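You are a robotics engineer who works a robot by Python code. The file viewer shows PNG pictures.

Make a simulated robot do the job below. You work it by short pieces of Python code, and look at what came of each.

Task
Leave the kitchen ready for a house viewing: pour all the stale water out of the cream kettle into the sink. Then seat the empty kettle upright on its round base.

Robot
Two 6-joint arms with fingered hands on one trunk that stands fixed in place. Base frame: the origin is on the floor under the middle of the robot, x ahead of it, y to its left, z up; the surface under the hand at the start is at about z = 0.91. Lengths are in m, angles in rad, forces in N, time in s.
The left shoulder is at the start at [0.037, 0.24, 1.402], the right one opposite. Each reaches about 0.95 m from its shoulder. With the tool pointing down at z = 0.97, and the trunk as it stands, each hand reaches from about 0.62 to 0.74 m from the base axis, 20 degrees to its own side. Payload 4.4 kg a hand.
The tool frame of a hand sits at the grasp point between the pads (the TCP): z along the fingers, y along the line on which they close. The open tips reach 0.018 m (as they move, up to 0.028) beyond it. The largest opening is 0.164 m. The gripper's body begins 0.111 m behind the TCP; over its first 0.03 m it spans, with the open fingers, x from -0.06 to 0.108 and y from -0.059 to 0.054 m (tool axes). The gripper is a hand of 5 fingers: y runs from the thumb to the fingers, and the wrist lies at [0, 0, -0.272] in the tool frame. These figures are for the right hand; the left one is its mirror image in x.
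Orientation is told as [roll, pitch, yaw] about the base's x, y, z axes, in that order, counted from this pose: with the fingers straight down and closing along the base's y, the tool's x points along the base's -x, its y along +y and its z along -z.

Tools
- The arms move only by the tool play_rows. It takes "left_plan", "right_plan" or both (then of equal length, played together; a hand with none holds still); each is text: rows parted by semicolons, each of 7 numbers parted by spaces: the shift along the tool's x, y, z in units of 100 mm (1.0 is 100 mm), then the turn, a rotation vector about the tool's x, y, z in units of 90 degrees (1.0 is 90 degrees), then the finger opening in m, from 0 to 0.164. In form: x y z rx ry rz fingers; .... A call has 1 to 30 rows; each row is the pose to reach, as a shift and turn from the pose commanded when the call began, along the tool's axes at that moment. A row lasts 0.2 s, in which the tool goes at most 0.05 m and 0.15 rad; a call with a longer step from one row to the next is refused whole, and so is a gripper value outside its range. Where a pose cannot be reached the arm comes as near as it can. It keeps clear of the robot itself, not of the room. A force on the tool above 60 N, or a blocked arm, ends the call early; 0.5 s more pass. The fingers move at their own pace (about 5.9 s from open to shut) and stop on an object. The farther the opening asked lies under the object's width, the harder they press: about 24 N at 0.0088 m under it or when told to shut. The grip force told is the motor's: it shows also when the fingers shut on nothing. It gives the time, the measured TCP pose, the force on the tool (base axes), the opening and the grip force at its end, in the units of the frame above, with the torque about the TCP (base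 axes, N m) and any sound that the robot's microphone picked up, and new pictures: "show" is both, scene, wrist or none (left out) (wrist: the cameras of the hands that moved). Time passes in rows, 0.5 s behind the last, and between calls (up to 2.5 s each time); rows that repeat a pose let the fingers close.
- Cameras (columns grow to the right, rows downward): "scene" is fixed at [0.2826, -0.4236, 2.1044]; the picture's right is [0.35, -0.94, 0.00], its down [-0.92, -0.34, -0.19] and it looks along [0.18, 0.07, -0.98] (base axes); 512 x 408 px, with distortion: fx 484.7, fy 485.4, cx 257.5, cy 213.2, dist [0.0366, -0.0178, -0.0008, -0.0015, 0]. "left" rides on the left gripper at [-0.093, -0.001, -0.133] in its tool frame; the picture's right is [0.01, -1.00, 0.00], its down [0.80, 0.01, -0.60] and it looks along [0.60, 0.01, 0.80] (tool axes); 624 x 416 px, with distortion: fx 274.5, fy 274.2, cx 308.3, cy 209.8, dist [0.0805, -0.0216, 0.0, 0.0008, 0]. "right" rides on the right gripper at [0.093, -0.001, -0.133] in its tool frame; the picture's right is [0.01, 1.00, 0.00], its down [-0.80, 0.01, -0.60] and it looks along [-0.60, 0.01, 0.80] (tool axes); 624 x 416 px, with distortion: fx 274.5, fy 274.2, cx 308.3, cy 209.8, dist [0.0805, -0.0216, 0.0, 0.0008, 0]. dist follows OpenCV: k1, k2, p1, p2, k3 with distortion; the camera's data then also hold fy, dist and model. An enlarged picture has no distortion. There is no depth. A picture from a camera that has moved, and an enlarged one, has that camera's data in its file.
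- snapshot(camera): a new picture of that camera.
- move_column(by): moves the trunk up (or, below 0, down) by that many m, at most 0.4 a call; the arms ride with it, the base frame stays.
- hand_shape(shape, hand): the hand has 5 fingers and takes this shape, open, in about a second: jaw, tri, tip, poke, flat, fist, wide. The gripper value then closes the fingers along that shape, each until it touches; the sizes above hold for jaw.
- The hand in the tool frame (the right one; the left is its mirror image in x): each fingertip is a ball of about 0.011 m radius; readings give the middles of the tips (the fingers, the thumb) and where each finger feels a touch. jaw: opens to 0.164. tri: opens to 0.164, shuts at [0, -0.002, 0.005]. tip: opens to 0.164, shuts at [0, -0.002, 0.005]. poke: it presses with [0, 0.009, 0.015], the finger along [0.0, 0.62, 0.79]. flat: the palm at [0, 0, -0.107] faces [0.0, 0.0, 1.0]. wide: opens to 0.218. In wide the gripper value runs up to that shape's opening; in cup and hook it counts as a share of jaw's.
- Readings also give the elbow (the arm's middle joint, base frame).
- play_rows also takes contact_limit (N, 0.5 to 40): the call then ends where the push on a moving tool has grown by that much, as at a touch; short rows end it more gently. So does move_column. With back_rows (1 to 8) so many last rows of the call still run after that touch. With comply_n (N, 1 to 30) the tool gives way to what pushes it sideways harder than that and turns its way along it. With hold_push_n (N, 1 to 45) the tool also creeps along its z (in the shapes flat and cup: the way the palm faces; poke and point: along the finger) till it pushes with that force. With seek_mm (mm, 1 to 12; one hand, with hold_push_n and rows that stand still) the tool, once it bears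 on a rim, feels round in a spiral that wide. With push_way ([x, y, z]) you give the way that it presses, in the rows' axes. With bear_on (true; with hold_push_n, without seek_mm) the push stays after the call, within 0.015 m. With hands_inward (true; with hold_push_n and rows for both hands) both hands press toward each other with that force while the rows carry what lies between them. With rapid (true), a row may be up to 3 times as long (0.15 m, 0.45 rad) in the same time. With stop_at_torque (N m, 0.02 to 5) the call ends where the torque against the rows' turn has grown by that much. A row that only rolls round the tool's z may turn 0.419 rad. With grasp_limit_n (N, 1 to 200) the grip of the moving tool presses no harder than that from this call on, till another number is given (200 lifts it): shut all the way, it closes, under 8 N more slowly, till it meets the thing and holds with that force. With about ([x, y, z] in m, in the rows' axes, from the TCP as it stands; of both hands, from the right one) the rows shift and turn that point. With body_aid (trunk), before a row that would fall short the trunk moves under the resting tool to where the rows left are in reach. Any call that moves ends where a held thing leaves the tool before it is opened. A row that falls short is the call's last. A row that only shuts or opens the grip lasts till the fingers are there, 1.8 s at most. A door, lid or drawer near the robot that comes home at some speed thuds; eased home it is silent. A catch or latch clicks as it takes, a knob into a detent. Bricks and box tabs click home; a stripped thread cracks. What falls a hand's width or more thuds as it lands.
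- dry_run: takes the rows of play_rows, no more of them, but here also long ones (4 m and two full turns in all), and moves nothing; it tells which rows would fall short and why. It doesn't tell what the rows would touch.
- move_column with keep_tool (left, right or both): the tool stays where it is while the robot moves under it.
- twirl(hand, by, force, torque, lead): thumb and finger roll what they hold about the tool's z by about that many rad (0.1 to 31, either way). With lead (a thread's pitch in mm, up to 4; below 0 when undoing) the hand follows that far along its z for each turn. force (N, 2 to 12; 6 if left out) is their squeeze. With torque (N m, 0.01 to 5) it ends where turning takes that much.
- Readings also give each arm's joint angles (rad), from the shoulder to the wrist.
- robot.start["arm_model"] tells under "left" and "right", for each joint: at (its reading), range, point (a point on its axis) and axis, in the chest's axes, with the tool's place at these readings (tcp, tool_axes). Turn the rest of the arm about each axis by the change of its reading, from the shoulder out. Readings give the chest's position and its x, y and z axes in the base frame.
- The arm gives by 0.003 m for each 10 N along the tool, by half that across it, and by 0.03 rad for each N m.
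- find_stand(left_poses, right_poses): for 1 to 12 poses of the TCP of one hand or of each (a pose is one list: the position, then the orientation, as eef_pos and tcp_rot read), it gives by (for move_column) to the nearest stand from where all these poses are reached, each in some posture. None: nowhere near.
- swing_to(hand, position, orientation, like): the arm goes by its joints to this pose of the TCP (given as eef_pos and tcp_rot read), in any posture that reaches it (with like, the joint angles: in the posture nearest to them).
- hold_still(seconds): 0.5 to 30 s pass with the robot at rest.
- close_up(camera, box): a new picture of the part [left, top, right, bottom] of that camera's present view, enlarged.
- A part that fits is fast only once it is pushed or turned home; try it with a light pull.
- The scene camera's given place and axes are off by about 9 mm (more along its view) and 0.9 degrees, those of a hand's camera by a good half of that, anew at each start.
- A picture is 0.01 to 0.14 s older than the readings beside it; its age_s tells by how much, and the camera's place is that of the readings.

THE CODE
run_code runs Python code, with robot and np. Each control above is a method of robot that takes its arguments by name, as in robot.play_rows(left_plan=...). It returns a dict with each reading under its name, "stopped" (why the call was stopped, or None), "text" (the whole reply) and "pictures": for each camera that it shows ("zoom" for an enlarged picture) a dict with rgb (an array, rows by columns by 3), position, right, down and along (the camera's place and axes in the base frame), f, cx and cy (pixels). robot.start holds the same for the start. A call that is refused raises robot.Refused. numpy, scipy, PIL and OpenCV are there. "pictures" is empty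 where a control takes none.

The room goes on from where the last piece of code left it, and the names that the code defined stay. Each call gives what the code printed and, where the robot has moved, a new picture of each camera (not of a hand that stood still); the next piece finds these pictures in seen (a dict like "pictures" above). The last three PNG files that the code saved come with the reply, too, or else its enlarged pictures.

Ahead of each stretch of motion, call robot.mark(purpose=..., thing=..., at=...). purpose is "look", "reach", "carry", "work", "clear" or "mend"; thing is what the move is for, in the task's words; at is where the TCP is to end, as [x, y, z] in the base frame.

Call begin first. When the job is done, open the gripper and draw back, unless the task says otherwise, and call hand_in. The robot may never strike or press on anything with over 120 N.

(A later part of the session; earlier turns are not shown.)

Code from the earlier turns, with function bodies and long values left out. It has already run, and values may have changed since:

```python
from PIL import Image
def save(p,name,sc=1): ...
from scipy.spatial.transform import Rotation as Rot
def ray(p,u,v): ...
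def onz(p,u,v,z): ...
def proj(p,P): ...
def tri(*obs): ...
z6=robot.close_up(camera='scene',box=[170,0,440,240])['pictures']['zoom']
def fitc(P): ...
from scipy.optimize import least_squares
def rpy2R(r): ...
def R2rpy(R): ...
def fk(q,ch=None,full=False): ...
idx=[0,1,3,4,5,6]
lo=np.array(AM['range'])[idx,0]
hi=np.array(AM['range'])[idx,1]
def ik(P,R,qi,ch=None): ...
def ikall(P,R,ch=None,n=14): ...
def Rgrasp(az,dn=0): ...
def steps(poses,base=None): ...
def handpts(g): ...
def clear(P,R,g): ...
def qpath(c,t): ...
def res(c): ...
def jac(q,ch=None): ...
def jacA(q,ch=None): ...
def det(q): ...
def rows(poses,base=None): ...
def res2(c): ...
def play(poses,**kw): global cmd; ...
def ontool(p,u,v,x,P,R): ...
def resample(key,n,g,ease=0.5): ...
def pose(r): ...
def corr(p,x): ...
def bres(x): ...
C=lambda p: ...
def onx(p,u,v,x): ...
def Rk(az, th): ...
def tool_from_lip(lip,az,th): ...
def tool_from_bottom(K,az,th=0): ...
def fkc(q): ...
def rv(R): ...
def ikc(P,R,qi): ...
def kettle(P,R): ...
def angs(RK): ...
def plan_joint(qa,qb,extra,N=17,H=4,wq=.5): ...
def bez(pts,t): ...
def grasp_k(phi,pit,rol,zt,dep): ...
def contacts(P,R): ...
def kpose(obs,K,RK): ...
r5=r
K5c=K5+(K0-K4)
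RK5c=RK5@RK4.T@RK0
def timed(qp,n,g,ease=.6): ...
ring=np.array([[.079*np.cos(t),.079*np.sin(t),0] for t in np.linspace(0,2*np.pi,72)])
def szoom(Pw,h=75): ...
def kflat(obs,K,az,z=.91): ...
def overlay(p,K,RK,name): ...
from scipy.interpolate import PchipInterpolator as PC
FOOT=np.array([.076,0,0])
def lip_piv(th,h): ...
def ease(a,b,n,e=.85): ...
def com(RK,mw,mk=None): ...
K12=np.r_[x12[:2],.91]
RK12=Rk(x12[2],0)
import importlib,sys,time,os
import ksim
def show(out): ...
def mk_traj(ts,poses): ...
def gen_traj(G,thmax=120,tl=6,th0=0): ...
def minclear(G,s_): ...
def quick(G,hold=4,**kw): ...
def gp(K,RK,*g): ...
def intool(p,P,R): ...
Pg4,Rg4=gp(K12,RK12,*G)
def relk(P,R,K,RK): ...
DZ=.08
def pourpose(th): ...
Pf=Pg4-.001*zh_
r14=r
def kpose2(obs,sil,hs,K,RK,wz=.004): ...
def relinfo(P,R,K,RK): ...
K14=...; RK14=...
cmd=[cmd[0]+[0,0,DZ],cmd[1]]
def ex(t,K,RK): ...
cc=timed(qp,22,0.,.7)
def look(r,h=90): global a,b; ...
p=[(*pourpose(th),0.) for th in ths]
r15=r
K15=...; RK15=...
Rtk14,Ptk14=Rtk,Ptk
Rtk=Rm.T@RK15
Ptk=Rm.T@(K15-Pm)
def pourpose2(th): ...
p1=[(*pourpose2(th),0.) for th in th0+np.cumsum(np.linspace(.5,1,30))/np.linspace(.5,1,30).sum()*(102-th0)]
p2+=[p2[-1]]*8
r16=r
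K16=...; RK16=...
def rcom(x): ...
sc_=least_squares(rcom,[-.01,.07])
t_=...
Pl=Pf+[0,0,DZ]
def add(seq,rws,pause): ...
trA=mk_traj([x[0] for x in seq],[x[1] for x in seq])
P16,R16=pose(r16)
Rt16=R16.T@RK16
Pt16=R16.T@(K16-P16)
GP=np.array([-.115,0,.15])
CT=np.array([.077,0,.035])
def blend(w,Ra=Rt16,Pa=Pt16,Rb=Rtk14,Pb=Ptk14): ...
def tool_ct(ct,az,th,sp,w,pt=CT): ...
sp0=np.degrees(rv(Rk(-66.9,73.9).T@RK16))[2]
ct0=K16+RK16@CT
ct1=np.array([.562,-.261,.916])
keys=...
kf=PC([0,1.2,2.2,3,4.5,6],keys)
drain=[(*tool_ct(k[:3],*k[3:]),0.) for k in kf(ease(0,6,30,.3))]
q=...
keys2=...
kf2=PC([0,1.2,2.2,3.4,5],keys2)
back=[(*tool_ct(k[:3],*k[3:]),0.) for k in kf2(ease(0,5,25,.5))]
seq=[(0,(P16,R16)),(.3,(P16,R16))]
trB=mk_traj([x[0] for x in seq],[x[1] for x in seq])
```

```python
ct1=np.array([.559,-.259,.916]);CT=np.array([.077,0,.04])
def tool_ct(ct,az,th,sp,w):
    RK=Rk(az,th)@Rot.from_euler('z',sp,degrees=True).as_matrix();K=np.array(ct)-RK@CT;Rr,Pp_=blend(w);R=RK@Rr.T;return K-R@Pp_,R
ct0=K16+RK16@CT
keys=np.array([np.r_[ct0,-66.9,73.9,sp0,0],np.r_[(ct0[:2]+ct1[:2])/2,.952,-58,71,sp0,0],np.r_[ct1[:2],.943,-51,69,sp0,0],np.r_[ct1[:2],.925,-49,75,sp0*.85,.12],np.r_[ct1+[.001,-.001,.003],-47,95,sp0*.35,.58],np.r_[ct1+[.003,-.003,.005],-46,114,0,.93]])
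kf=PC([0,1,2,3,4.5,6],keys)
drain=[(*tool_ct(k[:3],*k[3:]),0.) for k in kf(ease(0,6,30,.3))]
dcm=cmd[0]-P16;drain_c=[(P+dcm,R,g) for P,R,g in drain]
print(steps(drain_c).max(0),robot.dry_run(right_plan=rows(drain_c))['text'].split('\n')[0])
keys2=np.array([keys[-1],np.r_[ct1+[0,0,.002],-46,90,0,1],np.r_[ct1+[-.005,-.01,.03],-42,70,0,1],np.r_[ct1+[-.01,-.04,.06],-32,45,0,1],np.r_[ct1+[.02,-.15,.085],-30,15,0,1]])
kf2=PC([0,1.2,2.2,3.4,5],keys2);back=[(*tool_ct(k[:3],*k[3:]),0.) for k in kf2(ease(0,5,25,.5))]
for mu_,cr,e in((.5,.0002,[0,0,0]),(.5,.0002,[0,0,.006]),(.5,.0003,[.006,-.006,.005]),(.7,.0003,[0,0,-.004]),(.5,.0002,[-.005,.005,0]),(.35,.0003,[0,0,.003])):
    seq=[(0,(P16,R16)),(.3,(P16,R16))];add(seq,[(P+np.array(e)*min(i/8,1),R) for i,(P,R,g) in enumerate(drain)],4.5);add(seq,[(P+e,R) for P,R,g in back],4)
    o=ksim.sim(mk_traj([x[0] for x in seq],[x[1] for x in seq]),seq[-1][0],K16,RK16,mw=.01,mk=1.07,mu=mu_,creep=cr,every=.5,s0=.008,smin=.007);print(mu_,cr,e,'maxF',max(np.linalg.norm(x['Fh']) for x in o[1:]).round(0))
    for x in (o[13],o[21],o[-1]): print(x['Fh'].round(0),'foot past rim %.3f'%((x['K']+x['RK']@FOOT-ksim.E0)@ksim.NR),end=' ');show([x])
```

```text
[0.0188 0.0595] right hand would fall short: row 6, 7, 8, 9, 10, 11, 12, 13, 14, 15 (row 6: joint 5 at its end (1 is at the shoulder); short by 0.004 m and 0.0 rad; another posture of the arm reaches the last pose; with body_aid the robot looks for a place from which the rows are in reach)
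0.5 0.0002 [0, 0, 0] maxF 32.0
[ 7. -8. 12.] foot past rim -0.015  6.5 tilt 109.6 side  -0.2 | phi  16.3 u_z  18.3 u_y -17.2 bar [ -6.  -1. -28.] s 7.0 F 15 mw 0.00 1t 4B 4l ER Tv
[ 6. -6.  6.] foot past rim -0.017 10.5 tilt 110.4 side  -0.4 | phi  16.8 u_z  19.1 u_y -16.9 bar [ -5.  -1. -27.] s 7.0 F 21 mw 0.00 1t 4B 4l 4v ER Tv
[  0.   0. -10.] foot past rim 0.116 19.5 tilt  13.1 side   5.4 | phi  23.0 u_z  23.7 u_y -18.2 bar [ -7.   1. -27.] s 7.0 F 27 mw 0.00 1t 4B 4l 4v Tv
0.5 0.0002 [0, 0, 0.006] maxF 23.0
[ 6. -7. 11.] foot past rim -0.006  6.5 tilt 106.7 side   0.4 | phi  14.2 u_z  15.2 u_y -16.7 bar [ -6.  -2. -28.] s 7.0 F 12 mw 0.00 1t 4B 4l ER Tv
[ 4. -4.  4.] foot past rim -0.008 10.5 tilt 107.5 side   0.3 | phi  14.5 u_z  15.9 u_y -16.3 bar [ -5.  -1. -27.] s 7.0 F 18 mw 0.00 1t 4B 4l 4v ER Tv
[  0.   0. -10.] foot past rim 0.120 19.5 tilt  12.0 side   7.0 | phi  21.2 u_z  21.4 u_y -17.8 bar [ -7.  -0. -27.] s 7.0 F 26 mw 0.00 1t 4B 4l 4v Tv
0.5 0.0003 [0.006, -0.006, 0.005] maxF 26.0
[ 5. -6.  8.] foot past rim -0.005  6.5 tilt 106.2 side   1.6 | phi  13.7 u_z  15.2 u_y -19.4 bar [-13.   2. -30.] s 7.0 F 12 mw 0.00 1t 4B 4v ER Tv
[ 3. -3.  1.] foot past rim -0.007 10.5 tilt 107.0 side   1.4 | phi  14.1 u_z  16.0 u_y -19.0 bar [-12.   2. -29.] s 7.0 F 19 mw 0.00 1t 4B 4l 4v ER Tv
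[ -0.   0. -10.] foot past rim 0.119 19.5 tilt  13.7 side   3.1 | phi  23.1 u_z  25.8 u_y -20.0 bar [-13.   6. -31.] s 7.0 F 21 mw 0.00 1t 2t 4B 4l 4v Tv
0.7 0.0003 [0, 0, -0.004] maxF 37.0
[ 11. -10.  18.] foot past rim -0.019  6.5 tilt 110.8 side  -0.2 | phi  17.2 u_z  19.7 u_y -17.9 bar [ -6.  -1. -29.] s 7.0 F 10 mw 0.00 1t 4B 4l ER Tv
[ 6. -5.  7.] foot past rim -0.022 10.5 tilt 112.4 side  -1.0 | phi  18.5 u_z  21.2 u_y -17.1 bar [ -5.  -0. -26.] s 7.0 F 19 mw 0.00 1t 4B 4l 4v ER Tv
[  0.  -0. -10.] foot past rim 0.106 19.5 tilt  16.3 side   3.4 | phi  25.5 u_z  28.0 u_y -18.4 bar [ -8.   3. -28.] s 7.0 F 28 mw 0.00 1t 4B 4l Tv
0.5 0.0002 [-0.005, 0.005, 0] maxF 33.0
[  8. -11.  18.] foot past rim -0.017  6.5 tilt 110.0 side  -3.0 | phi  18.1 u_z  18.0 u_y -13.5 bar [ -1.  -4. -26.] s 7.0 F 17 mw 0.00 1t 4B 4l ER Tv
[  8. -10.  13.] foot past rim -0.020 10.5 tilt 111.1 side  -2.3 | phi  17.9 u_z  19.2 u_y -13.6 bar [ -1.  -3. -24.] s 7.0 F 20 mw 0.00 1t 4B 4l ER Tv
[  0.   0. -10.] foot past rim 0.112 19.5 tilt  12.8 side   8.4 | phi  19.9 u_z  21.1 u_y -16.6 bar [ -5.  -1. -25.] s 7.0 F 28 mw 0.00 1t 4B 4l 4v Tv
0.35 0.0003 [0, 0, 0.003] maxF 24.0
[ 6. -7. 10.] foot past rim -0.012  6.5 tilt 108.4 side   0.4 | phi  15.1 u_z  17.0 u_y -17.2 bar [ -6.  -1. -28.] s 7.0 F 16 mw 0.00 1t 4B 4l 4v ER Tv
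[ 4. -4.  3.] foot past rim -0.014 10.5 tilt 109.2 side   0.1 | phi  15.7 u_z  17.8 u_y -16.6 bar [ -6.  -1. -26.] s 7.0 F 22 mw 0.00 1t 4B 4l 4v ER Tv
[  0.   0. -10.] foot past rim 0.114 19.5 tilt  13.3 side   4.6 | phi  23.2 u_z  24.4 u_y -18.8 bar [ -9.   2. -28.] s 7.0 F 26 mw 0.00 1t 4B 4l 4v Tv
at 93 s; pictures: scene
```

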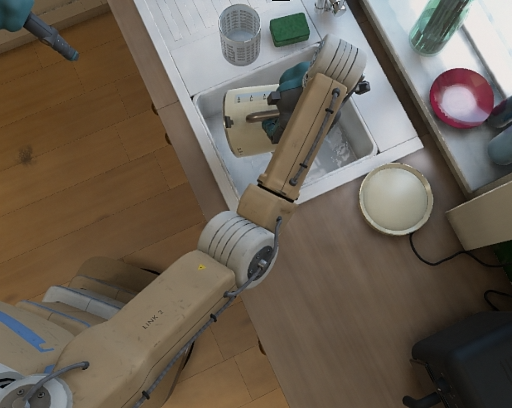

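```python
ct1=np.array([.566,-.252,.916]);CT=np.array([.077,0,.056]);ct0=K16+RK16@CT
keys=np.array([np.r_[ct0,-66.9,73.9,sp0,0],np.r_[(ct0[:2]+ct1[:2])/2,.962,-58,67,sp0,0],np.r_[ct1[:2],.952,-51,63,sp0,0],np.r_[ct1[:2],.929,-49,73,sp0*.8,.2],np.r_[ct1+[0,0,.002],-47,95,sp0*.35,.6],np.r_[ct1+[.002,-.002,.005],-46,115,0,.93]])
kf=PC([0,1.05,2.1,3.1,4.6,6],keys)
drain=[(*tool_ct(k[:3],*k[3:]),0.) for k in kf(ease(0,6,30,.3))]
drain_c=[(P+dcm,R,g) for P,R,g in drain]
print(steps(drain_c).max(0),robot.dry_run(right_plan=rows(drain_c))['text'].split('\n')[0])
keys2=np.array([keys[-1],np.r_[ct1+[0,0,.004],-46,90,0,1],np.r_[ct1+[-.005,-.01,.04],-42,70,0,1],np.r_[ct1+[-.01,-.04,.075],-32,45,0,1],np.r_[ct1+[.02,-.15,.1],-30,15,0,1]])
kf2=PC([0,1.2,2.2,3.4,5],keys2);back=[(*tool_ct(k[:3],*k[3:]),0.) for k in kf2(ease(0,5,25,.5))]
for mu_,cr,e in((.5,.0002,[0,0,0]),(.5,.0003,[.006,-.006,.005]),(.7,.0003,[0,0,-.004]),(.35,.0003,[-.005,.005,.003])):
    seq=[(0,(P16,R16)),(.3,(P16,R16))];add(seq,[(P+np.array(e)*min(i/8,1),R) for i,(P,R,g) in enumerate(drain)],4.5);add(seq,[(P+e,R) for P,R,g in back],4)
    o=ksim.sim(mk_traj([x[0] for x in seq],[x[1] for x in seq]),seq[-1][0],K16,RK16,mw=.01,mk=1.07,mu=mu_,creep=cr,every=.5,s0=.008,smin=.007);print(mu_,cr,e,'F',[int(np.linalg.norm(x['Fh'])) for x in o[1:15]],'low',[round(float((x['K']+ring@x['RK'].T)[:,2].min()),3) for x in o[1:8]])
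    for x in (o[13],o[21],o[-1]): print(x['Fh'].round(0),'foot past rim %.3f'%((x['K']+x['RK']@FOOT-ksim.E0)@ksim.NR),end=' ');show([x])
b=robot.close_up(camera='right',box=[130,0,480,380])['pictures']['zoom'];overlay(b,K16,RK16,'b.png')
```

```text
[0.0209 0.0494] right hand would fall short: row 5, 6, 7, 8, 9, 10, 11, 12, 13, 14, 15 (row 5: joint 5 at its end (1 is at the shoulder); short by 0.007 m and 0.017 rad; another posture of the arm reaches the last pose; with body_aid the robot looks for a place from which the rows are in reach)
0.5 0.0002 [0, 0, 0] F [10, 10, 10, 10, 10, 10, 4, 1, 2, 4, 16, 23, 25, 25] low [0.936, 0.937, 0.937, 0.933, 0.924, 0.913, 0.905]
[  6. -13.  21.] foot past rim -0.015  6.5 tilt 108.3 side  -5.3 | phi  17.8 u_z  14.5 u_y  -9.2 bar [  2.  -6. -26.] s 7.0 F 21 mw 0.00 1t 4B 4l ER Tv
[  7. -11.  15.] foot past rim -0.017 10.5 tilt 109.5 side  -3.7 | phi  16.7 u_z  15.9 u_y  -9.8 bar [  2.  -4. -24.] s 7.0 F 18 mw 0.00 1t 4B 4l ER Tv
[ -0.  -0. -11.] foot past rim 0.119 19.5 tilt  13.6 side  12.4 | phi  14.7 u_z  17.0 u_y -14.3 bar [ -3.  -2. -24.] s 7.0 F 29 mw 0.00 1t 4B 4l 4v Tv
0.5 0.0003 [0.006, -0.006, 0.005] F [10, 10, 10, 10, 10, 10, 2, 1, 2, 3, 3, 7, 8, 8] low [0.936, 0.938, 0.94, 0.937, 0.929, 0.918, 0.909]
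[ 3. -5.  6.] foot past rim -0.009  6.5 tilt 106.3 side   0.9 | phi  12.8 u_z  13.7 u_y -16.0 bar [ -6.  -2. -27.] s 7.0 F 15 mw 0.00 1t 4B 4l 4v ER Tv
[ 2. -3.  3.] foot past rim -0.010 10.5 tilt 106.8 side   0.8 | phi  13.0 u_z  14.1 u_y -15.6 bar [ -5.  -2. -27.] s 7.0 F 18 mw 0.00 1t 4B 4l 4v ER Tv
[  0.   0. -10.] foot past rim 0.125 19.5 tilt  11.8 side   7.2 | phi  20.2 u_z  20.9 u_y -17.8 bar [ -7.   0. -27.] s 7.0 F 27 mw 0.00 1t 4B 4l 4v Tv
0.7 0.0003 [0, 0, -0.004] F [10, 10, 10, 10, 10, 10, 1, 0, 2, 5, 16, 22, 22, 24] low [0.936, 0.936, 0.934, 0.929, 0.92, 0.909, 0.905]
[  6. -11.  19.] foot past rim -0.024  6.5 tilt 110.9 side  -5.7 | phi  19.7 u_z  17.5 u_y -10.7 bar [  1.  -6. -25.] s 7.0 F 20 mw 0.00 1t 4B 4l ER Tv
[  8. -10.  14.] foot past rim -0.027 10.5 tilt 112.2 side  -4.1 | phi  18.8 u_z  18.9 u_y -11.4 bar [  2.  -4. -24.] s 7.0 F 22 mw 0.00 1t 1v 4B 4l ER Tv
[  0.   0. -10.] foot past rim 0.117 19.5 tilt  12.2 side   8.5 | phi  19.6 u_z  20.2 u_y -16.8 bar [ -5.  -1. -26.] s 7.0 F 27 mw 0.00 1t 4B 4l 4v Tv
0.35 0.0003 [-0.005, 0.005, 0.003] F [10, 10, 10, 10, 10, 10, 2, 1, 2, 3, 20, 30, 31, 29] low [0.935, 0.937, 0.938, 0.935, 0.927, 0.915, 0.906]
[  7. -17.  26.] foot past rim -0.016  6.5 tilt 107.2 side  -5.5 | phi  17.0 u_z  13.0 u_y  -6.8 bar [  4.  -6. -26.] s 7.0 F 18 mw 0.00 1t 4B 4l ER Tv
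[  6. -12.  16.] foot past rim -0.020 10.5 tilt 109.1 side  -2.9 | phi  15.1 u_z  15.1 u_y  -8.0 bar [  4.  -4. -24.] s 7.0 F 18 mw 0.00 1t 4B 4l ER Tv
[ -0.  -0. -11.] foot past rim 0.111 19.5 tilt  13.4 side  12.3 | phi  13.8 u_z  17.0 u_y -14.5 bar [ -4.  -2. -24.] s 7.0 F 28 mw 0.00 1t 4B 4l 4v Tv
at 93 s; pictures: scene, b.png
```

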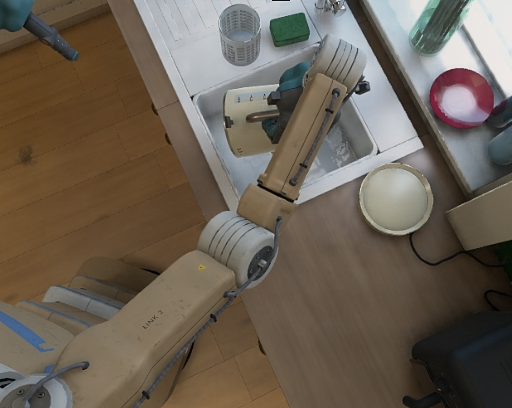

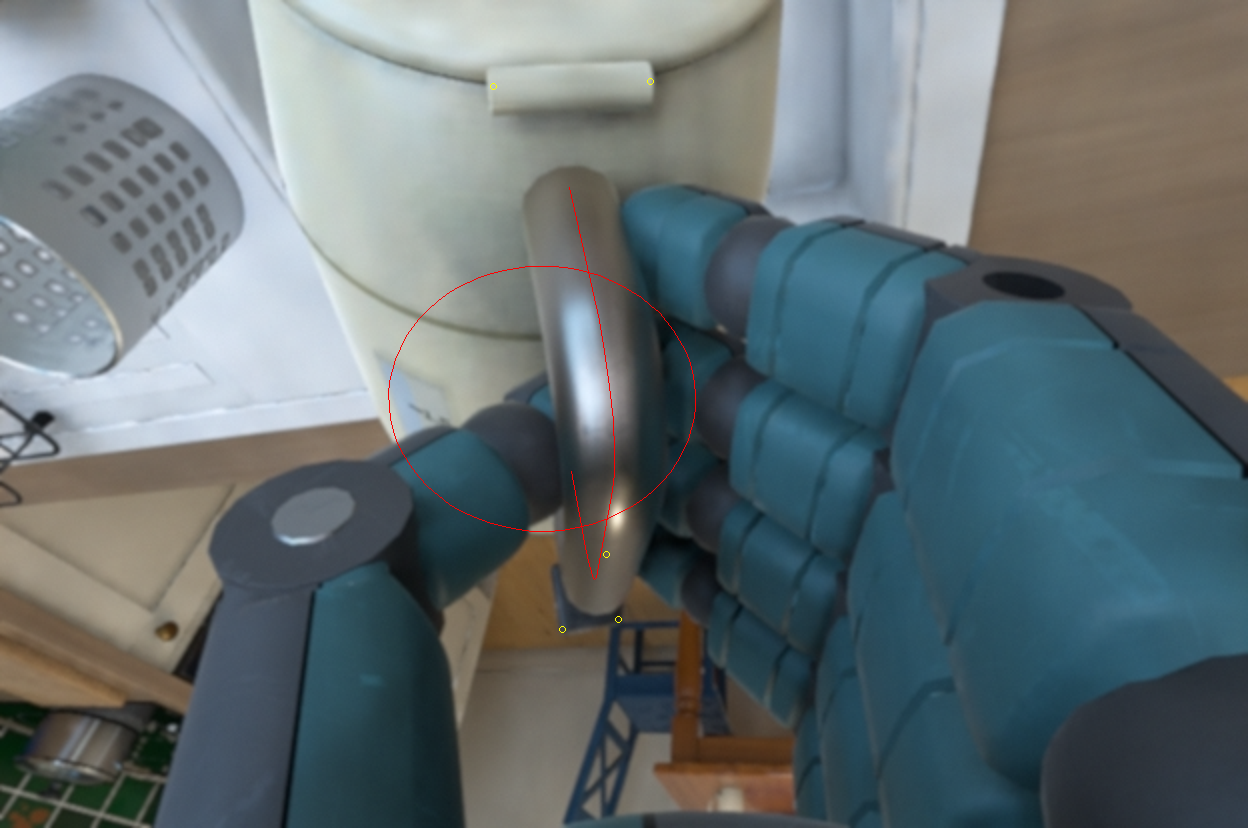

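```python
def mkdrain(u_ct,dn,dz,the,we,spe,thm=55,da=0):
    global CT
    CT=np.array([.077,0,u_ct]);ct0=K16+RK16@CT;N_=ksim.NR;E_=ksim.ED
    zc=lambda th,cl:.912+u_ct*np.cos(np.radians(th))+.004+cl
    keys=np.array([np.r_[ct0,-66.9,73.9,sp0,0],np.r_[(ct0[:2]+ct1[:2])/2,zc((73.9+thm)/2-1,.022),-58,(73.9+thm)/2-1,sp0,0],np.r_[ct1[:2]-.006*N_[:2],zc(thm,.012),-51,thm,sp0,0],np.r_[ct1[:2]-.002*N_[:2],zc(70,0),-49,70,sp0*.75,.25],
      np.r_[ct1+(dn*N_+da*E_+[0,0,dz])*.5,-47,93,sp0*.35+spe*.6,.25+(we-.25)*.55],np.r_[ct1+dn*N_+da*E_+[0,0,dz],-46,the,spe,we]])
    kf=PC([0,1.05,2.1,3.2,4.6,6],keys);drain=[(*tool_ct(k[:3],*k[3:]),0.) for k in kf(ease(0,6,30,.3))]
    keys2=np.array([keys[-1],np.r_[ct1+dn*N_+[0,0,.012],-46,92,spe,we],np.r_[ct1+[0,-.015,.045],-42,70,0,1],np.r_[ct1+[-.01,-.04,.075],-32,45,0,1],np.r_[ct1+[.02,-.15,.1],-30,15,0,1]])
    kf2=PC([0,1.2,2.2,3.4,5],keys2);back=[(*tool_ct(k[:3],*k[3:]),0.) for k in kf2(ease(0,5,25,.5))]
    return drain,back
VAR=((.5,.0002,[0,0,0]),(.5,.0003,[.004,-.004,.004]),(.7,.0002,[-.002,.002,-.003]))
def simdrain(prm,var):
    drain,back=mkdrain(*prm);mu_,cr,e=var
    seq=[(0,(P16,R16)),(.3,(P16,R16))];add(seq,[(P+np.array(e)*min(i/8,1),R) for i,(P,R,g) in enumerate(drain)],4);add(seq,[(P+e,R) for P,R,g in back],2)
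    return ksim.sim(mk_traj([x[0] for x in seq],[x[1] for x in seq]),seq[-1][0],K16,RK16,mw=0,mk=1.07,mu=mu_,creep=cr,every=.5,s0=.008,smin=.007)
def summ(o):
    x=o[20];rel=o[-1]['R'].T@o[-1]['RK']
    return [np.degrees(np.arccos(x['RK'][2,2])),max(np.linalg.norm(y['Fh']) for y in o[1:]),1000*(x['K']+x['RK']@FOOT-ksim.E0)@ksim.NR,np.degrees(np.arcsin(rel[1,2])),np.degrees(np.arcsin(x['RK'][2,1]))]
for thm in(58,54,50):
    dr_=mkdrain(.05,0,.004,114,.9,0,thm)[0];print(thm,robot.dry_run(right_plan=rows([(P+dcm,R,g) for P,R,g in dr_]))['text'].split('\n')[0][:150])
rng=np.random.default_rng(0);t0=time.time();DR=[]
while time.time()-t0<95:
    prm=(rng.uniform(.04,.06),rng.uniform(-.004,.014),rng.uniform(0,.012),rng.uniform(112,120),rng.uniform(.7,1),rng.uniform(-8,8),54,rng.uniform(-.01,.01))
    m_=summ(simdrain(prm,VAR[0]));DR.append((max(108-m_[0],0)*2+max(m_[1]-11,0)*.5+max(m_[2]+18,0)*.5+max(m_[3]+19,0)*2+abs(m_[4])*.3,prm,m_))
DR.sort(key=lambda x:x[0]);print(len(DR))
for x in DR[:8]: print(round(x[0],1),np.round(x[1],3),np.round(x[2],1))
```

```text
58 right hand would fall short: row 5, 6, 7, 8, 9, 10, 11, 12, 13, 14, 15, 16 (row 5: joint 5 at its end (1 is at the shoulder); short by 0.008 m and 0.0
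54 right hand would fall short: row 5, 6, 7, 8, 9, 10, 11, 12, 13, 14, 15, 16 (row 5: joint 5 at its end (1 is at the shoulder); short by 0.014 m and 0.0
50 right hand would fall short: row 4, 5, 6, 7, 8, 9, 10, 11, 12, 13, 14, 15, 16 (row 4: joint 5 at its end (1 is at the shoulder); short by 0.004 m and 
78
2.7 [  0.05    0.011   0.008 113.988   0.98   -0.965  54.      0.005] [108.   10.9 -15.6 -18.3  -0.1]
4.2 [  0.044   0.013   0.008 116.25    0.952  -0.216  54.     -0.   ] [109.9  10.6 -11.3 -19.1   2.7]
5.2 [  0.051   0.014   0.01  118.226   0.967   2.104  54.     -0.003] [109.9  10.6 -11.2 -18.9   5.2]
5.4 [  0.05    0.014   0.002 119.704   0.94   -0.3    54.      0.006] [115.3  12.5 -14.2 -17.6  -0.1]
5.7 [  0.045   0.011   0.002 116.691   0.988   3.464  54.      0.01 ] [113.4  14.6 -14.8 -18.2   1.8]
5.7 [  0.044   0.006   0.007 119.699   0.722  -0.     54.      0.005] [112.4  10.6 -11.6 -18.1   2.7]
5.7 [  0.047   0.013   0.002 116.097   0.707  -5.386  54.      0.008] [110.5  10.6 -12.6 -17.7  -1.7]
6.2 [  0.05    0.01    0.011 115.809   0.959   3.225  54.     -0.004] [107.6  11.1 -12.  -18.8   6.6]
at 93 s; pictures: scene
```

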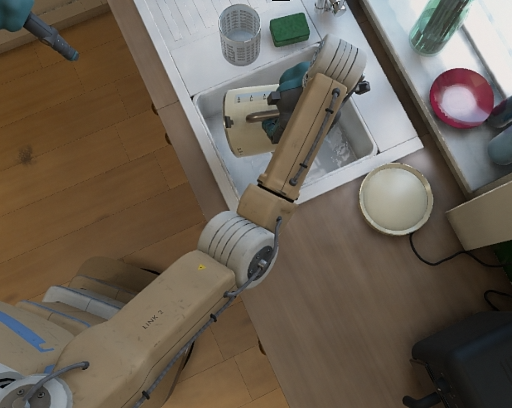

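```python
CT=np.array([.077,0,.048])
for sft in(0,.03,.05,.07):
    c_=np.array([.566,-.252,0])+sft*ksim.ED
    for az in(-45,-55,-65,-75):
        out=[]
        for th in(66,74,80):
            P,R=tool_ct(c_+[0,0,.928+.048*np.cos(np.radians(th))],az,th,sp0,0);q,e=ikc(P,R,r16['right_joint angles']);out.append('%d: q4 %.2f q6 %.2f e %.3f'%(th,q[3],q[5],e))
        P,R=tool_ct(c_+.011*ksim.NR+[0,0,.922],az,116,0,.96);q,e=ikc(P,R,r16['right_joint angles'])
        print(sft,az,' | '.join(out),'|| end q4 %.2f q7 %.2f e %.3f'%(q[3],q[6],e))
```

```text
0 -45 66: q4 1.65 q6 -2.01 e 0.041 | 74: q4 1.37 q6 -2.01 e 0.032 | 80: q4 1.07 q6 -2.01 e 0.023 || end q4 0.64 q7 2.73 e 0.000
0 -55 66: q4 1.73 q6 -2.01 e 0.040 | 74: q4 1.49 q6 -2.01 e 0.026 | 80: q4 1.28 q6 -2.01 e 0.016 || end q4 0.86 q7 2.95 e 0.000
0 -65 66: q4 1.79 q6 -2.01 e 0.041 | 74: q4 1.60 q6 -2.01 e 0.019 | 80: q4 1.42 q6 -2.01 e 0.005 || end q4 0.81 q7 3.00 e 0.032
0 -75 66: q4 1.77 q6 -2.01 e 0.052 | 74: q4 1.62 q6 -2.01 e 0.026 | 80: q4 1.52 q6 -1.98 e 0.008 || end q4 0.03 q7 3.00 e 0.069
0.03 -45 66: q4 1.55 q6 -2.01 e 0.042 | 74: q4 1.25 q6 -2.01 e 0.029 | 80: q4 0.95 q6 -2.01 e 0.015 || end q4 0.39 q7 2.70 e 0.000
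0.03 -55 66: q4 1.64 q6 -2.01 e 0.044 | 74: q4 1.40 q6 -2.01 e 0.026 | 80: q4 1.18 q6 -2.01 e 0.014 || end q4 0.73 q7 2.94 e 0.000
0.03 -65 66: q4 1.71 q6 -2.01 e 0.045 | 74: q4 1.52 q6 -2.01 e 0.021 | 80: q4 1.35 q6 -2.01 e 0.006 || end q4 0.67 q7 3.00 e 0.030
0.03 -75 66: q4 1.71 q6 -2.01 e 0.052 | 74: q4 1.57 q6 -2.01 e 0.025 | 80: q4 1.47 q6 -1.99 e 0.006 || end q4 0.03 q7 3.00 e 0.060
0.05 -45 66: q4 1.48 q6 -2.01 e 0.041 | 74: q4 1.17 q6 -2.01 e 0.024 | 80: q4 0.91 q6 -2.01 e 0.007 || end q4 0.18 q7 2.66 e 0.005
0.05 -55 66: q4 1.57 q6 -2.01 e 0.043 | 74: q4 1.33 q6 -2.01 e 0.024 | 80: q4 1.12 q6 -2.01 e 0.009 || end q4 0.62 q7 2.93 e 0.000
0.05 -65 66: q4 1.64 q6 -2.01 e 0.046 | 74: q4 1.47 q6 -2.01 e 0.021 | 80: q4 1.30 q6 -2.01 e 0.005 || end q4 0.55 q7 3.00 e 0.028
0.05 -75 66: q4 1.66 q6 -2.01 e 0.051 | 74: q4 1.53 q6 -2.01 e 0.023 | 80: q4 1.43 q6 -1.99 e 0.004 || end q4 0.03 q7 3.00 e 0.056
0.07 -45 66: q4 1.39 q6 -2.01 e 0.037 | 74: q4 1.09 q6 -2.01 e 0.018 | 80: q4 0.86 q6 -2.00 e 0.000 || end q4 0.18 q7 2.69 e 0.013
0.07 -55 66: q4 1.49 q6 -2.01 e 0.041 | 74: q4 1.26 q6 -2.01 e 0.020 | 80: q4 1.06 q6 -2.01 e 0.003 || end q4 0.45 q7 2.91 e 0.000
0.07 -65 66: q4 1.56 q6 -2.01 e 0.044 | 74: q4 1.40 q6 -2.01 e 0.020 | 80: q4 1.25 q6 -2.01 e 0.002 || end q4 0.03 q7 2.96 e 0.024
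0.07 -75 66: q4 1.60 q6 -2.01 e 0.049 | 74: q4 1.48 q6 -2.01 e 0.021 | 80: q4 1.40 q6 -1.99 e 0.002 || end q4 0.03 q7 3.00 e 0.052
at 93 s; pictures: none, as the robot has not moved
```

```python
def kin(q,Rt=Rt16,Pt=Pt16):
    P,R=fkc(q);RK=R@Rt;K=P+R@Pt;W=K+(ring*.077/.079)@RK.T;return P,R,K,RK,W[W[:,2].argmin()]
qn=np.array(r16['right_joint angles']);print(ikc(*cmd,qn))
def footpt(K,RK):
    d=np.array([0,0,-1.])+RK[2,2]*RK[:,2];return K+.077*d/np.linalg.norm(d)
for over in(.025,.04):
  for thd in(74,80,86):
    for side in(17,5):
        def f(x):
            q=np.zeros(7);q[idx]=x;P,R,K,RK,_=kin(q);ft=footpt(K,RK)
            return [((ft-ksim.E0)@ksim.NR+over)*100,(ft[2]-.93)*100,(np.degrees(np.arccos(RK[2,2]))-thd)*.1,(np.degrees(np.arcsin(RK[2,1]))-side)*.1,(np.degrees(np.arctan2(RK[1,2],RK[0,2]))+55)*.01,((ft-ksim.E0)@ksim.ED-.16)*3]
        l2=lo.copy();l2[4]=-1.93;l2[2]=.4;h2=hi.copy();h2[5]=2.93
        z_=least_squares(f,qn[idx],bounds=(l2,h2));q=np.zeros(7);q[idx]=z_.x;P,R,K,RK,_=kin(q);ft=footpt(K,RK)
        print(over,thd,side,'q',q.round(2),'P',P.round(3),'foot',ft.round(3),'th %.0f side %.0f az %.0f'%(np.degrees(np.arccos(RK[2,2])),np.degrees(np.arcsin(RK[2,1])),np.degrees(np.arctan2(RK[1,2],RK[0,2]))))
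# what a plain return would do
Rtk,Ptk=Rtk14,Ptk14
seq=[(0,(P16,R16)),(.3,(P16,R16))];add(seq,[(P+[0,0,.04*min(i/6,1)],R) for i,(P,R) in enumerate([pourpose(th) for th in np.linspace(125,50,15)]+[x[:2] for x in cc[::-2]])],6)
show(ksim.sim(mk_traj([x[0] for x in seq],[x[1] for x in seq]),seq[-1][0],K16,RK16,mw=0,mk=1.07,mu=.5,creep=.0002,every=1,s0=.008,smin=.007,floor=False,rim=False))
```

```text
(array([ 0.981 ,  0.5548,  0.    ,  0.7736,  0.6743, -1.8604,  2.5409]), np.float64(3.867392858602467e-09))
0.025 74 17 q [ 1.04  0.39  0.    0.76  0.56 -1.93  2.27] P [ 0.654 -0.27   1.132] foot [ 0.617 -0.171  0.93 ] th 74 side 17 az -44
0.025 74 5 q [ 1.21  0.34  0.    0.46  0.39 -1.93  2.39] P [ 0.646 -0.271  1.14 ] foot [ 0.603 -0.185  0.93 ] th 74 side 5 az -49
0.025 80 17 q [ 1.03  0.47  0.    0.68  0.67 -1.93  2.3 ] P [ 0.635 -0.31   1.121] foot [ 0.595 -0.192  0.93 ] th 80 side 17 az -50
0.025 80 5 q [ 1.18  0.43  0.    0.4   0.52 -1.93  2.43] P [ 0.627 -0.31   1.129] foot [ 0.586 -0.201  0.93 ] th 80 side 5 az -57
0.025 86 17 q [ 1.08  0.53  0.    0.44  0.73 -1.87  2.25] P [ 0.624 -0.34   1.109] foot [ 0.583 -0.204  0.93 ] th 86 side 17 az -55
0.025 86 5 q [ 1.11  0.52  0.    0.4   0.68 -1.93  2.54] P [ 0.609 -0.338  1.116] foot [ 0.583 -0.204  0.93 ] th 86 side 5 az -68
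0.04 74 17 q [ 1.06  0.35  0.    0.75  0.54 -1.93  2.26] P [ 0.655 -0.251  1.132] foot [ 0.614 -0.153  0.93 ] th 74 side 17 az -42
0.04 74 5 q [ 1.22  0.31  0.    0.46  0.38 -1.93  2.38] P [ 0.646 -0.251  1.139] foot [ 0.6   -0.166  0.93 ] th 74 side 5 az -47
0.04 80 17 q [ 1.05  0.44  0.    0.66  0.64 -1.93  2.27] P [ 0.638 -0.29   1.121] foot [ 0.592 -0.175  0.93 ] th 80 side 17 az -47
0.04 80 5 q [ 1.19  0.4   0.    0.4   0.51 -1.93  2.44] P [ 0.629 -0.289  1.129] foot [ 0.585 -0.181  0.93 ] th 80 side 5 az -55
0.04 86 17 q [ 1.    0.52  0.    0.61  0.77 -1.93  2.32] P [ 0.616 -0.328  1.109] foot [ 0.574 -0.193  0.93 ] th 86 side 17 az -54
0.04 86 5 q [ 1.13  0.48  0.    0.4   0.66 -1.93  2.55] P [ 0.613 -0.316  1.116] foot [ 0.583 -0.184  0.93 ] th 86 side 5 az -66
 0.0 tilt  73.4 side  18.0 | phi -13.5 u_z -29.0 u_y   6.1 bar [-30. -11. -13.] s 7.9 F 5 mw 0.00 Tv
 1.0 tilt  61.2 side  25.0 | phi -13.0 u_z -30.1 u_y   5.2 bar [-31.  -9. -13.] s 7.0 F 18 mw 0.00 1B 1t 4v Tv
 2.0 tilt  46.8 side  17.8 | phi  -0.0 u_z -16.7 u_y -10.0 bar [-32.  -3. -23.] s 7.0 F 13 mw 0.00 1t 4v Tv
 3.0 tilt  31.5 side  11.7 | phi   8.5 u_z  -2.6 u_y -18.2 bar [-33.   3. -32.] s 7.0 F 10 mw 0.00 1t 2t 3B 4v Tt Tv
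 4.0 tilt  20.1 side  11.6 | phi   8.5 u_z  -0.6 u_y -18.8 bar [-32.   4. -33.] s 7.0 F 9 mw 0.00 2t 3B 4B 4v Tt Tv
 5.0 tilt  10.1 side   4.8 | phi   8.5 u_z   2.6 u_y -18.7 bar [-29.   4. -33.] s 7.0 F 8 mw 0.00 2t 3B 4B 4v Tv
 6.0 tilt   7.6 side   2.2 | phi   8.8 u_z   6.5 u_y -17.9 bar [-27.   4. -33.] s 7.0 F 8 mw 0.00 2t 4B 4v Tv
 7.0 tilt   6.7 side   2.2 | phi   8.7 u_z   7.4 u_y -17.7 bar [-26.   4. -33.] s 7.0 F 9 mw 0.00 2t 4B 4v Tv
 8.0 tilt   5.9 side   2.2 | phi   8.6 u_z   8.4 u_y -17.5 bar [-26.   5. -33.] s 7.0 F 10 mw 0.00 2t 4B 4v Tv
 9.0 tilt   5.0 side   2.2 | phi   8.6 u_z   9.3 u_y -17.4 bar [-25.   5. -32.] s 7.0 F 10 mw 0.00 1t 2t 4B 4v Tv
10.0 tilt   4.2 side   2.1 | phi   8.6 u_z  10.3 u_y -17.2 bar [-25.   5. -32.] s 7.0 F 10 mw 0.00 1t 2t 4B 4v Tv
11.0 tilt   3.5 side   2.1 | phi   8.5 u_z  11.0 u_y -17.1 bar [-24.   5. -32.] s 7.0 F 11 mw 0.00 1t 2t 4B 4v Tv
at 93 s; pictures: none, as the robot has not moved
```

```python
import inspect
s=robot.snapshot(camera='scene')['pictures']['scene']
Image.fromarray(s['rgb']).resize((1024,816),Image.BICUBIC).save('s.png')
a=szoom(K16+RK16@[0,0,.1],90);overlay(a,K16,RK16,'a.png')
b=robot.snapshot(camera='right')['pictures']['right'];overlay(b,K16,RK16,'b.png')
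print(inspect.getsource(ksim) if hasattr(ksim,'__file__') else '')
print(lo,hi,idx)
```

```text
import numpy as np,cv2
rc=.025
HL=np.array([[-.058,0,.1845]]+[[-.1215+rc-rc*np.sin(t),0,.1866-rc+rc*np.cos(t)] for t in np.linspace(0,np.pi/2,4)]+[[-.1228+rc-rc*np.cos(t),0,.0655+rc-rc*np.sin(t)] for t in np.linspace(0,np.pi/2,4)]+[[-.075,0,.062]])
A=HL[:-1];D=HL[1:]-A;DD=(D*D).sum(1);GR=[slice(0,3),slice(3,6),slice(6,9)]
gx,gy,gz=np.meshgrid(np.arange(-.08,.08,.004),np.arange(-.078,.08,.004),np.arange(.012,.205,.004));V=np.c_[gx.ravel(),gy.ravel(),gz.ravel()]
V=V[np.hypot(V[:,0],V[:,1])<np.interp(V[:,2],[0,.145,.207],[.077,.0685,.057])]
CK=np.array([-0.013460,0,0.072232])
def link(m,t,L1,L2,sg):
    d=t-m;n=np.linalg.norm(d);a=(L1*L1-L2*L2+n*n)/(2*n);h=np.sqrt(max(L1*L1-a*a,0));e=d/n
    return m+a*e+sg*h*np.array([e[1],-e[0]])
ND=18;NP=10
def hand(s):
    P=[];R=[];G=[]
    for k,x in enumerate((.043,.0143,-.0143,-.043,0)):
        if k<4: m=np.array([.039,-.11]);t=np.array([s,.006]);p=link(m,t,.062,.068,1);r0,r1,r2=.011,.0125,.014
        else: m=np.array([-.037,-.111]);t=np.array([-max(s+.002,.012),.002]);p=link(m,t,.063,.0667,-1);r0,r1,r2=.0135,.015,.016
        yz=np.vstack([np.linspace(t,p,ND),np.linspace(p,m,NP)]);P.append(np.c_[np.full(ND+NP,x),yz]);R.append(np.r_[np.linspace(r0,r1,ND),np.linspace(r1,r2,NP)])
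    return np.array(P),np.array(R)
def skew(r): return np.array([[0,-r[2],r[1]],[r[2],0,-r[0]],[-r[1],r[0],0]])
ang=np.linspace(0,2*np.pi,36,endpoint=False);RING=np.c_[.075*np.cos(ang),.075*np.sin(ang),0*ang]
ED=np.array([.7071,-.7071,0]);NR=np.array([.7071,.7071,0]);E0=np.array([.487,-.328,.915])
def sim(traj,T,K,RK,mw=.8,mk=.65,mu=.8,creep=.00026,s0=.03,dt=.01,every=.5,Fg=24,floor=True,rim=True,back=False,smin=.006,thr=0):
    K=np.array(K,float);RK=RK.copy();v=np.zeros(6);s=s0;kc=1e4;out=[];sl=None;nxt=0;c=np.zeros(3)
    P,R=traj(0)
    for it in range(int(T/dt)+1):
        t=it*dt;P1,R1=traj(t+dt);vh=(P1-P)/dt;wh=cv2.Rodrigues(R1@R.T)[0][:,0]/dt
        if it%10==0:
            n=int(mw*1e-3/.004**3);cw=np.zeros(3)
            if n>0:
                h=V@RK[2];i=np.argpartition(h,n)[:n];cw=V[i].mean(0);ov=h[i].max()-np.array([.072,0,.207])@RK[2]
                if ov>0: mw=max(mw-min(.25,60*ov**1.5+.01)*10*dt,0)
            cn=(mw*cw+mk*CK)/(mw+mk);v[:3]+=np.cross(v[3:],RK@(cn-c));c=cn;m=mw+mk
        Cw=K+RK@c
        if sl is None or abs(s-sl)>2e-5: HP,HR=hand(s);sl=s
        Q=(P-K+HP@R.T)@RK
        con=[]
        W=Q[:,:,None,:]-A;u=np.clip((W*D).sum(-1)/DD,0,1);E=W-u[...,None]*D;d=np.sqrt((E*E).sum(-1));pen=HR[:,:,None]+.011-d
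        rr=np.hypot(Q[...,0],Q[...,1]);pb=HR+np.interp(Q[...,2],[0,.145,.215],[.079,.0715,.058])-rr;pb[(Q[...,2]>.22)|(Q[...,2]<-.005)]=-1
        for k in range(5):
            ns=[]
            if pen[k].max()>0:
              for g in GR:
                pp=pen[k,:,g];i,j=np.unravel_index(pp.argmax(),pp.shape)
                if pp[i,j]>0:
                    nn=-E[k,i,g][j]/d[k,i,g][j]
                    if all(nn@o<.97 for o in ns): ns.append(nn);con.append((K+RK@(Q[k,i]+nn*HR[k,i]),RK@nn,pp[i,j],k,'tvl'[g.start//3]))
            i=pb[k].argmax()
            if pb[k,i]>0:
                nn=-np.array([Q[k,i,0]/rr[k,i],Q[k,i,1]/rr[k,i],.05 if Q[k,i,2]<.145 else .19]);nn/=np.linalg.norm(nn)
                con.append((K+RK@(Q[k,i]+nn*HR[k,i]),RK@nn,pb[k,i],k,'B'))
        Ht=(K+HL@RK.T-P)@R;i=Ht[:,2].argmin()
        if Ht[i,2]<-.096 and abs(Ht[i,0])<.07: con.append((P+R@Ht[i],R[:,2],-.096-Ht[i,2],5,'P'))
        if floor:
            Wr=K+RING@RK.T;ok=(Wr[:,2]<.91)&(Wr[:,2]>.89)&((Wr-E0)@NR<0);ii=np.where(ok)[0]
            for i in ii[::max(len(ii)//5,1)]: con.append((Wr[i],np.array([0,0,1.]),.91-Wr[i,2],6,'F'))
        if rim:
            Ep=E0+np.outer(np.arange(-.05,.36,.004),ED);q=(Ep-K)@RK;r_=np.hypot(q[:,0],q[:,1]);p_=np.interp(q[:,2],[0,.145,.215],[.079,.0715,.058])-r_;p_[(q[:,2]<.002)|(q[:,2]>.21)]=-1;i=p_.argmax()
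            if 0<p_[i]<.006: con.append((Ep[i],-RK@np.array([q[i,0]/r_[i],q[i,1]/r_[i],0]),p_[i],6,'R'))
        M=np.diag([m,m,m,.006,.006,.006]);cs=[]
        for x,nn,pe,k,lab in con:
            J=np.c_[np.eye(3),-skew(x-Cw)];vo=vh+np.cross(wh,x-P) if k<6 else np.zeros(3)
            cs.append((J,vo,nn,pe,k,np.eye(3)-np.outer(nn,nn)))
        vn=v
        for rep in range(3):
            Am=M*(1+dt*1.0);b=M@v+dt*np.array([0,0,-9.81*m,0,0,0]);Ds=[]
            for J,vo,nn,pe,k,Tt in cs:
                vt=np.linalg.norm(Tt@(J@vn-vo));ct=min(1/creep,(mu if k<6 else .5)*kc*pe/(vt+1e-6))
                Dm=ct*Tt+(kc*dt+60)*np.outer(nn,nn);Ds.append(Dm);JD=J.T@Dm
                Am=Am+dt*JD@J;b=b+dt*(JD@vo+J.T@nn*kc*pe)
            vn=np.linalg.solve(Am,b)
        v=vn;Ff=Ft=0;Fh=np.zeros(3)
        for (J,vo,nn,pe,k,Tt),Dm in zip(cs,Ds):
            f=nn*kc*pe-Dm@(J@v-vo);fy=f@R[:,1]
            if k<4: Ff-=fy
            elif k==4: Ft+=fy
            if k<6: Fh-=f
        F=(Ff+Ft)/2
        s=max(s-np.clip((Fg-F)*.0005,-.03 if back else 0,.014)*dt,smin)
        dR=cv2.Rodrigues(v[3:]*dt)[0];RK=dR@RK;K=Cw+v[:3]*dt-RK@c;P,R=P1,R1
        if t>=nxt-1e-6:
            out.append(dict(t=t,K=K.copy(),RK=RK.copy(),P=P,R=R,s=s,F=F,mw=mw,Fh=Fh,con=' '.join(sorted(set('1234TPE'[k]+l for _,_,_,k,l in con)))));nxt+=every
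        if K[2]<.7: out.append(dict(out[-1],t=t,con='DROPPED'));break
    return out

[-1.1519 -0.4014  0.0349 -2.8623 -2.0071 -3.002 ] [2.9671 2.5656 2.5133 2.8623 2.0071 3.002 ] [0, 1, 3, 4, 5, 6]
at 93 s; pictures: s.png, a.png, b.png
```

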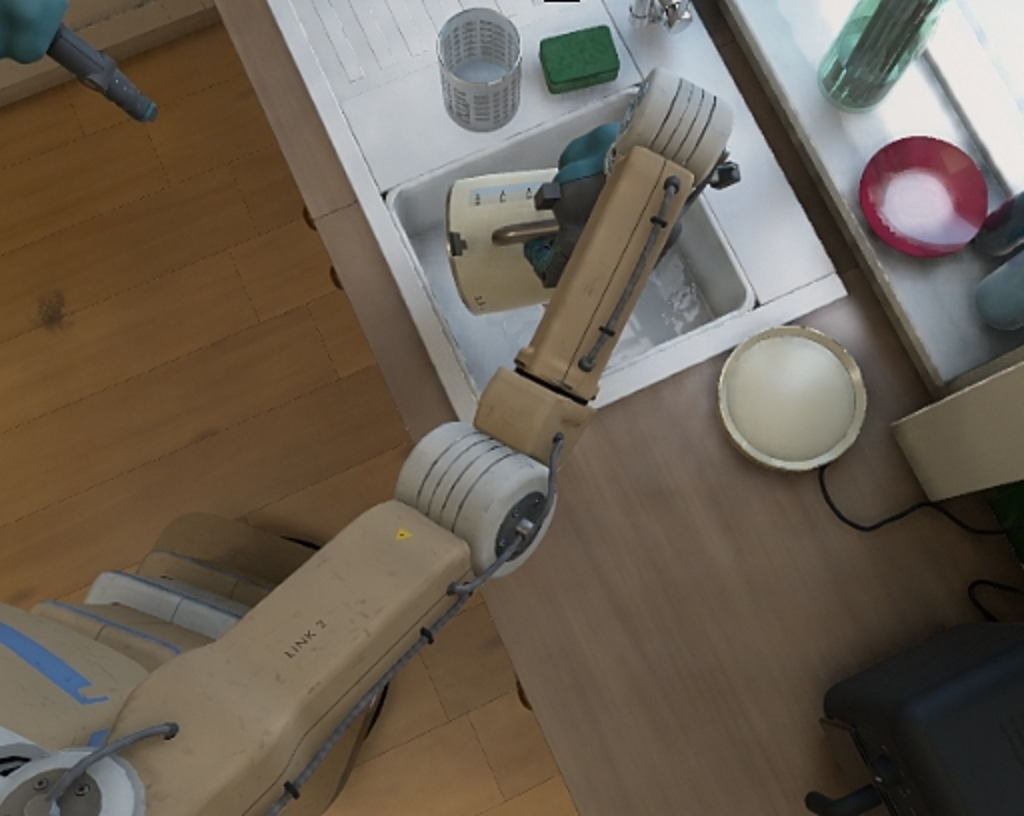

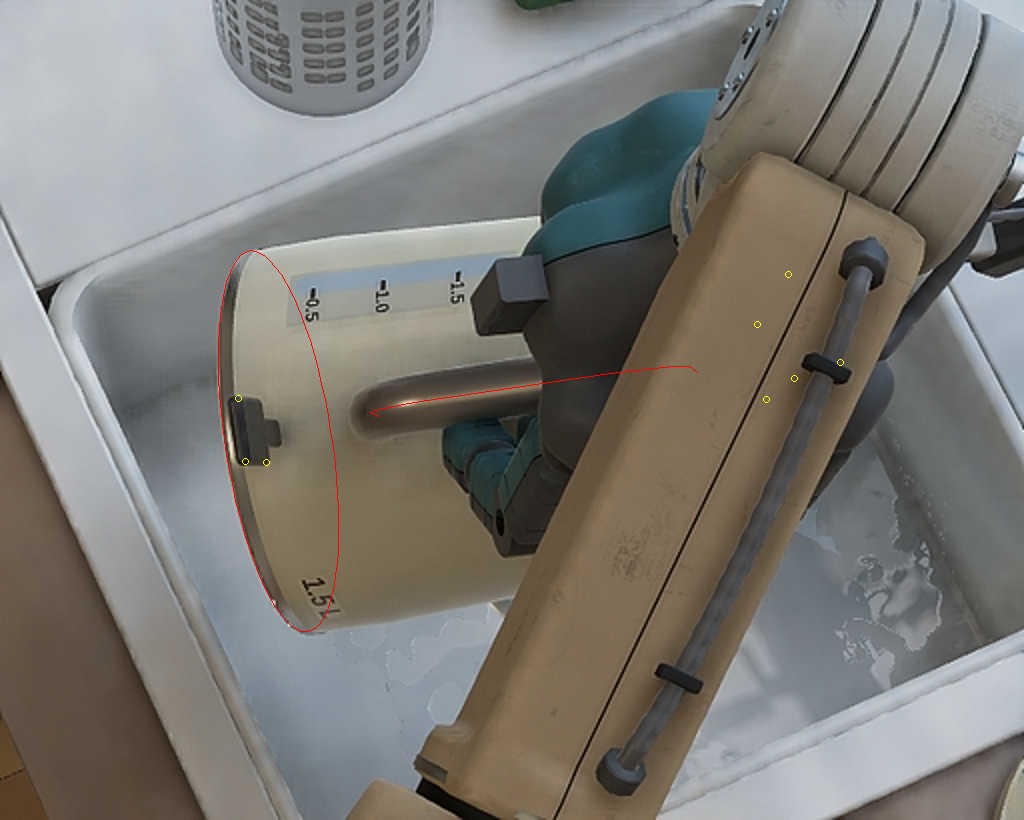

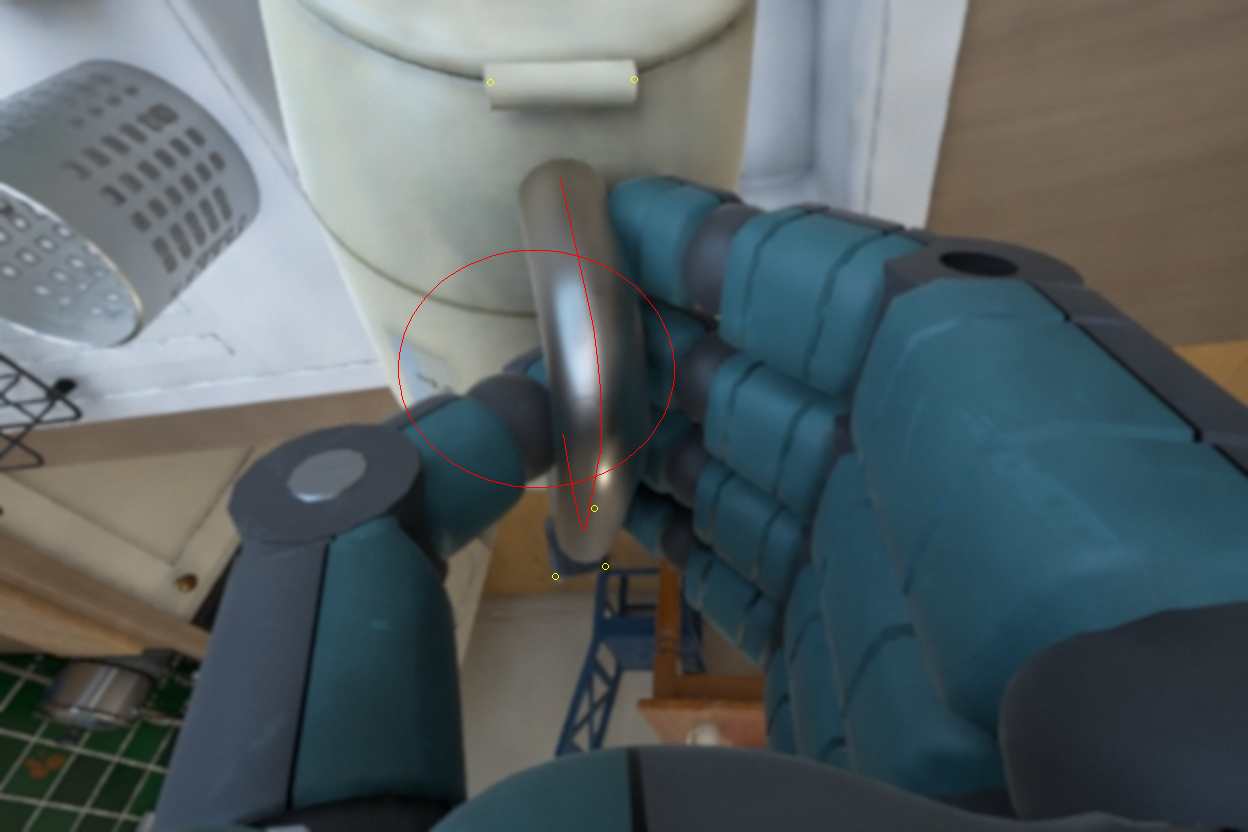

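```python
print(ksim.ED,ksim.NR,ksim.E0,ct1,CT,dcm)
q16=np.array([0.963,0.562,0,0.822,0.688,-1.881,2.56])
print(fkc(q16)[0],P16)
qB=np.array([1.0,.52,0,.61,.77,-1.93,2.32])
CT=np.array([.077,0,.05])
P,R,K,RK,ft=kin(qB);print('B',P,K,angs(RK),np.degrees(np.arccos(RK[2,2])),'ct',K+RK@CT,ft)
for az in(-46,-50,-54):
  for da in (0,.02,.04,.06):
    ct=ct1+.011*ksim.NR+da*ksim.ED+[0,0,.008]
    P,R=tool_ct(ct,az,115,-1,.98);q,e=ikc(P,R,qB);print(az,da,ct.round(3),P.round(3),q.round(2),round(e,4))
```

```text
[0.7071 0.7071 0.    ] [ 0.7071 -0.7071  0.    ] [ 0.488 -0.335  0.915] [ 0.566 -0.252  0.916] [0.077 0.    0.048] [-0.0016 -0.0001 -0.0025]
[ 0.6527 -0.3665  1.1401] [ 0.6579 -0.3662  1.1376]
B [ 0.6149 -0.3272  1.1073] [ 0.5696 -0.187   1.0058] [23.4605 72.5963 77.3573] 86.24641056278297 ct [ 0.6197 -0.2184  0.9356] [ 0.5745 -0.1897  0.929 ]
-46 0 [ 0.574 -0.26   0.924] [ 0.694 -0.375  1.041] [ 0.87  0.46  0.    0.77  0.5  -1.53  2.8 ] 0.0
-46 0.02 [ 0.588 -0.246  0.924] [ 0.708 -0.361  1.041] [ 0.93  0.44  0.    0.66  0.48 -1.49  2.79] 0.0
-46 0.04 [ 0.602 -0.231  0.924] [ 0.722 -0.347  1.041] [ 1.01  0.41  0.    0.52  0.46 -1.42  2.78] 0.0
-46 0.06 [ 0.616 -0.217  0.924] [ 0.736 -0.333  1.041] [ 1.19  0.39  0.    0.18  0.45 -1.26  2.72] 0.0006
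-50 0 [ 0.574 -0.26   0.924] [ 0.685 -0.383  1.041] [ 0.83  0.48  0.    0.84  0.51 -1.55  2.88] 0.0
-50 0.02 [ 0.588 -0.246  0.924] [ 0.7   -0.369  1.041] [ 1.23  0.44  0.    0.03  0.48 -1.23  2.69] 0.0205
-50 0.04 [ 0.602 -0.231  0.924] [ 0.714 -0.355  1.041] [ 1.24  0.42  0.    0.03  0.46 -1.21  2.72] 0.0127
-50 0.06 [ 0.616 -0.217  0.924] [ 0.728 -0.341  1.041] [ 1.25  0.4   0.    0.03  0.45 -1.2   2.74] 0.0045
-54 0 [ 0.574 -0.26   0.924] [ 0.677 -0.391  1.041] [ 0.79  0.49  0.    0.91  0.51 -1.58  2.96] 0.0
-54 0.02 [ 0.588 -0.246  0.924] [ 0.691 -0.376  1.041] [ 0.84  0.46  0.    0.83  0.48 -1.54  2.96] 0.0
-54 0.04 [ 0.602 -0.231  0.924] [ 0.705 -0.362  1.041] [ 1.23  0.43  0.    0.03  0.46 -1.22  2.78] 0.0193
-54 0.06 [ 0.616 -0.217  0.924] [ 0.719 -0.348  1.041] [ 1.24  0.4   0.    0.03  0.44 -1.2   2.81] 0.0113
at 93 s; pictures: none, as the robot has not moved
```

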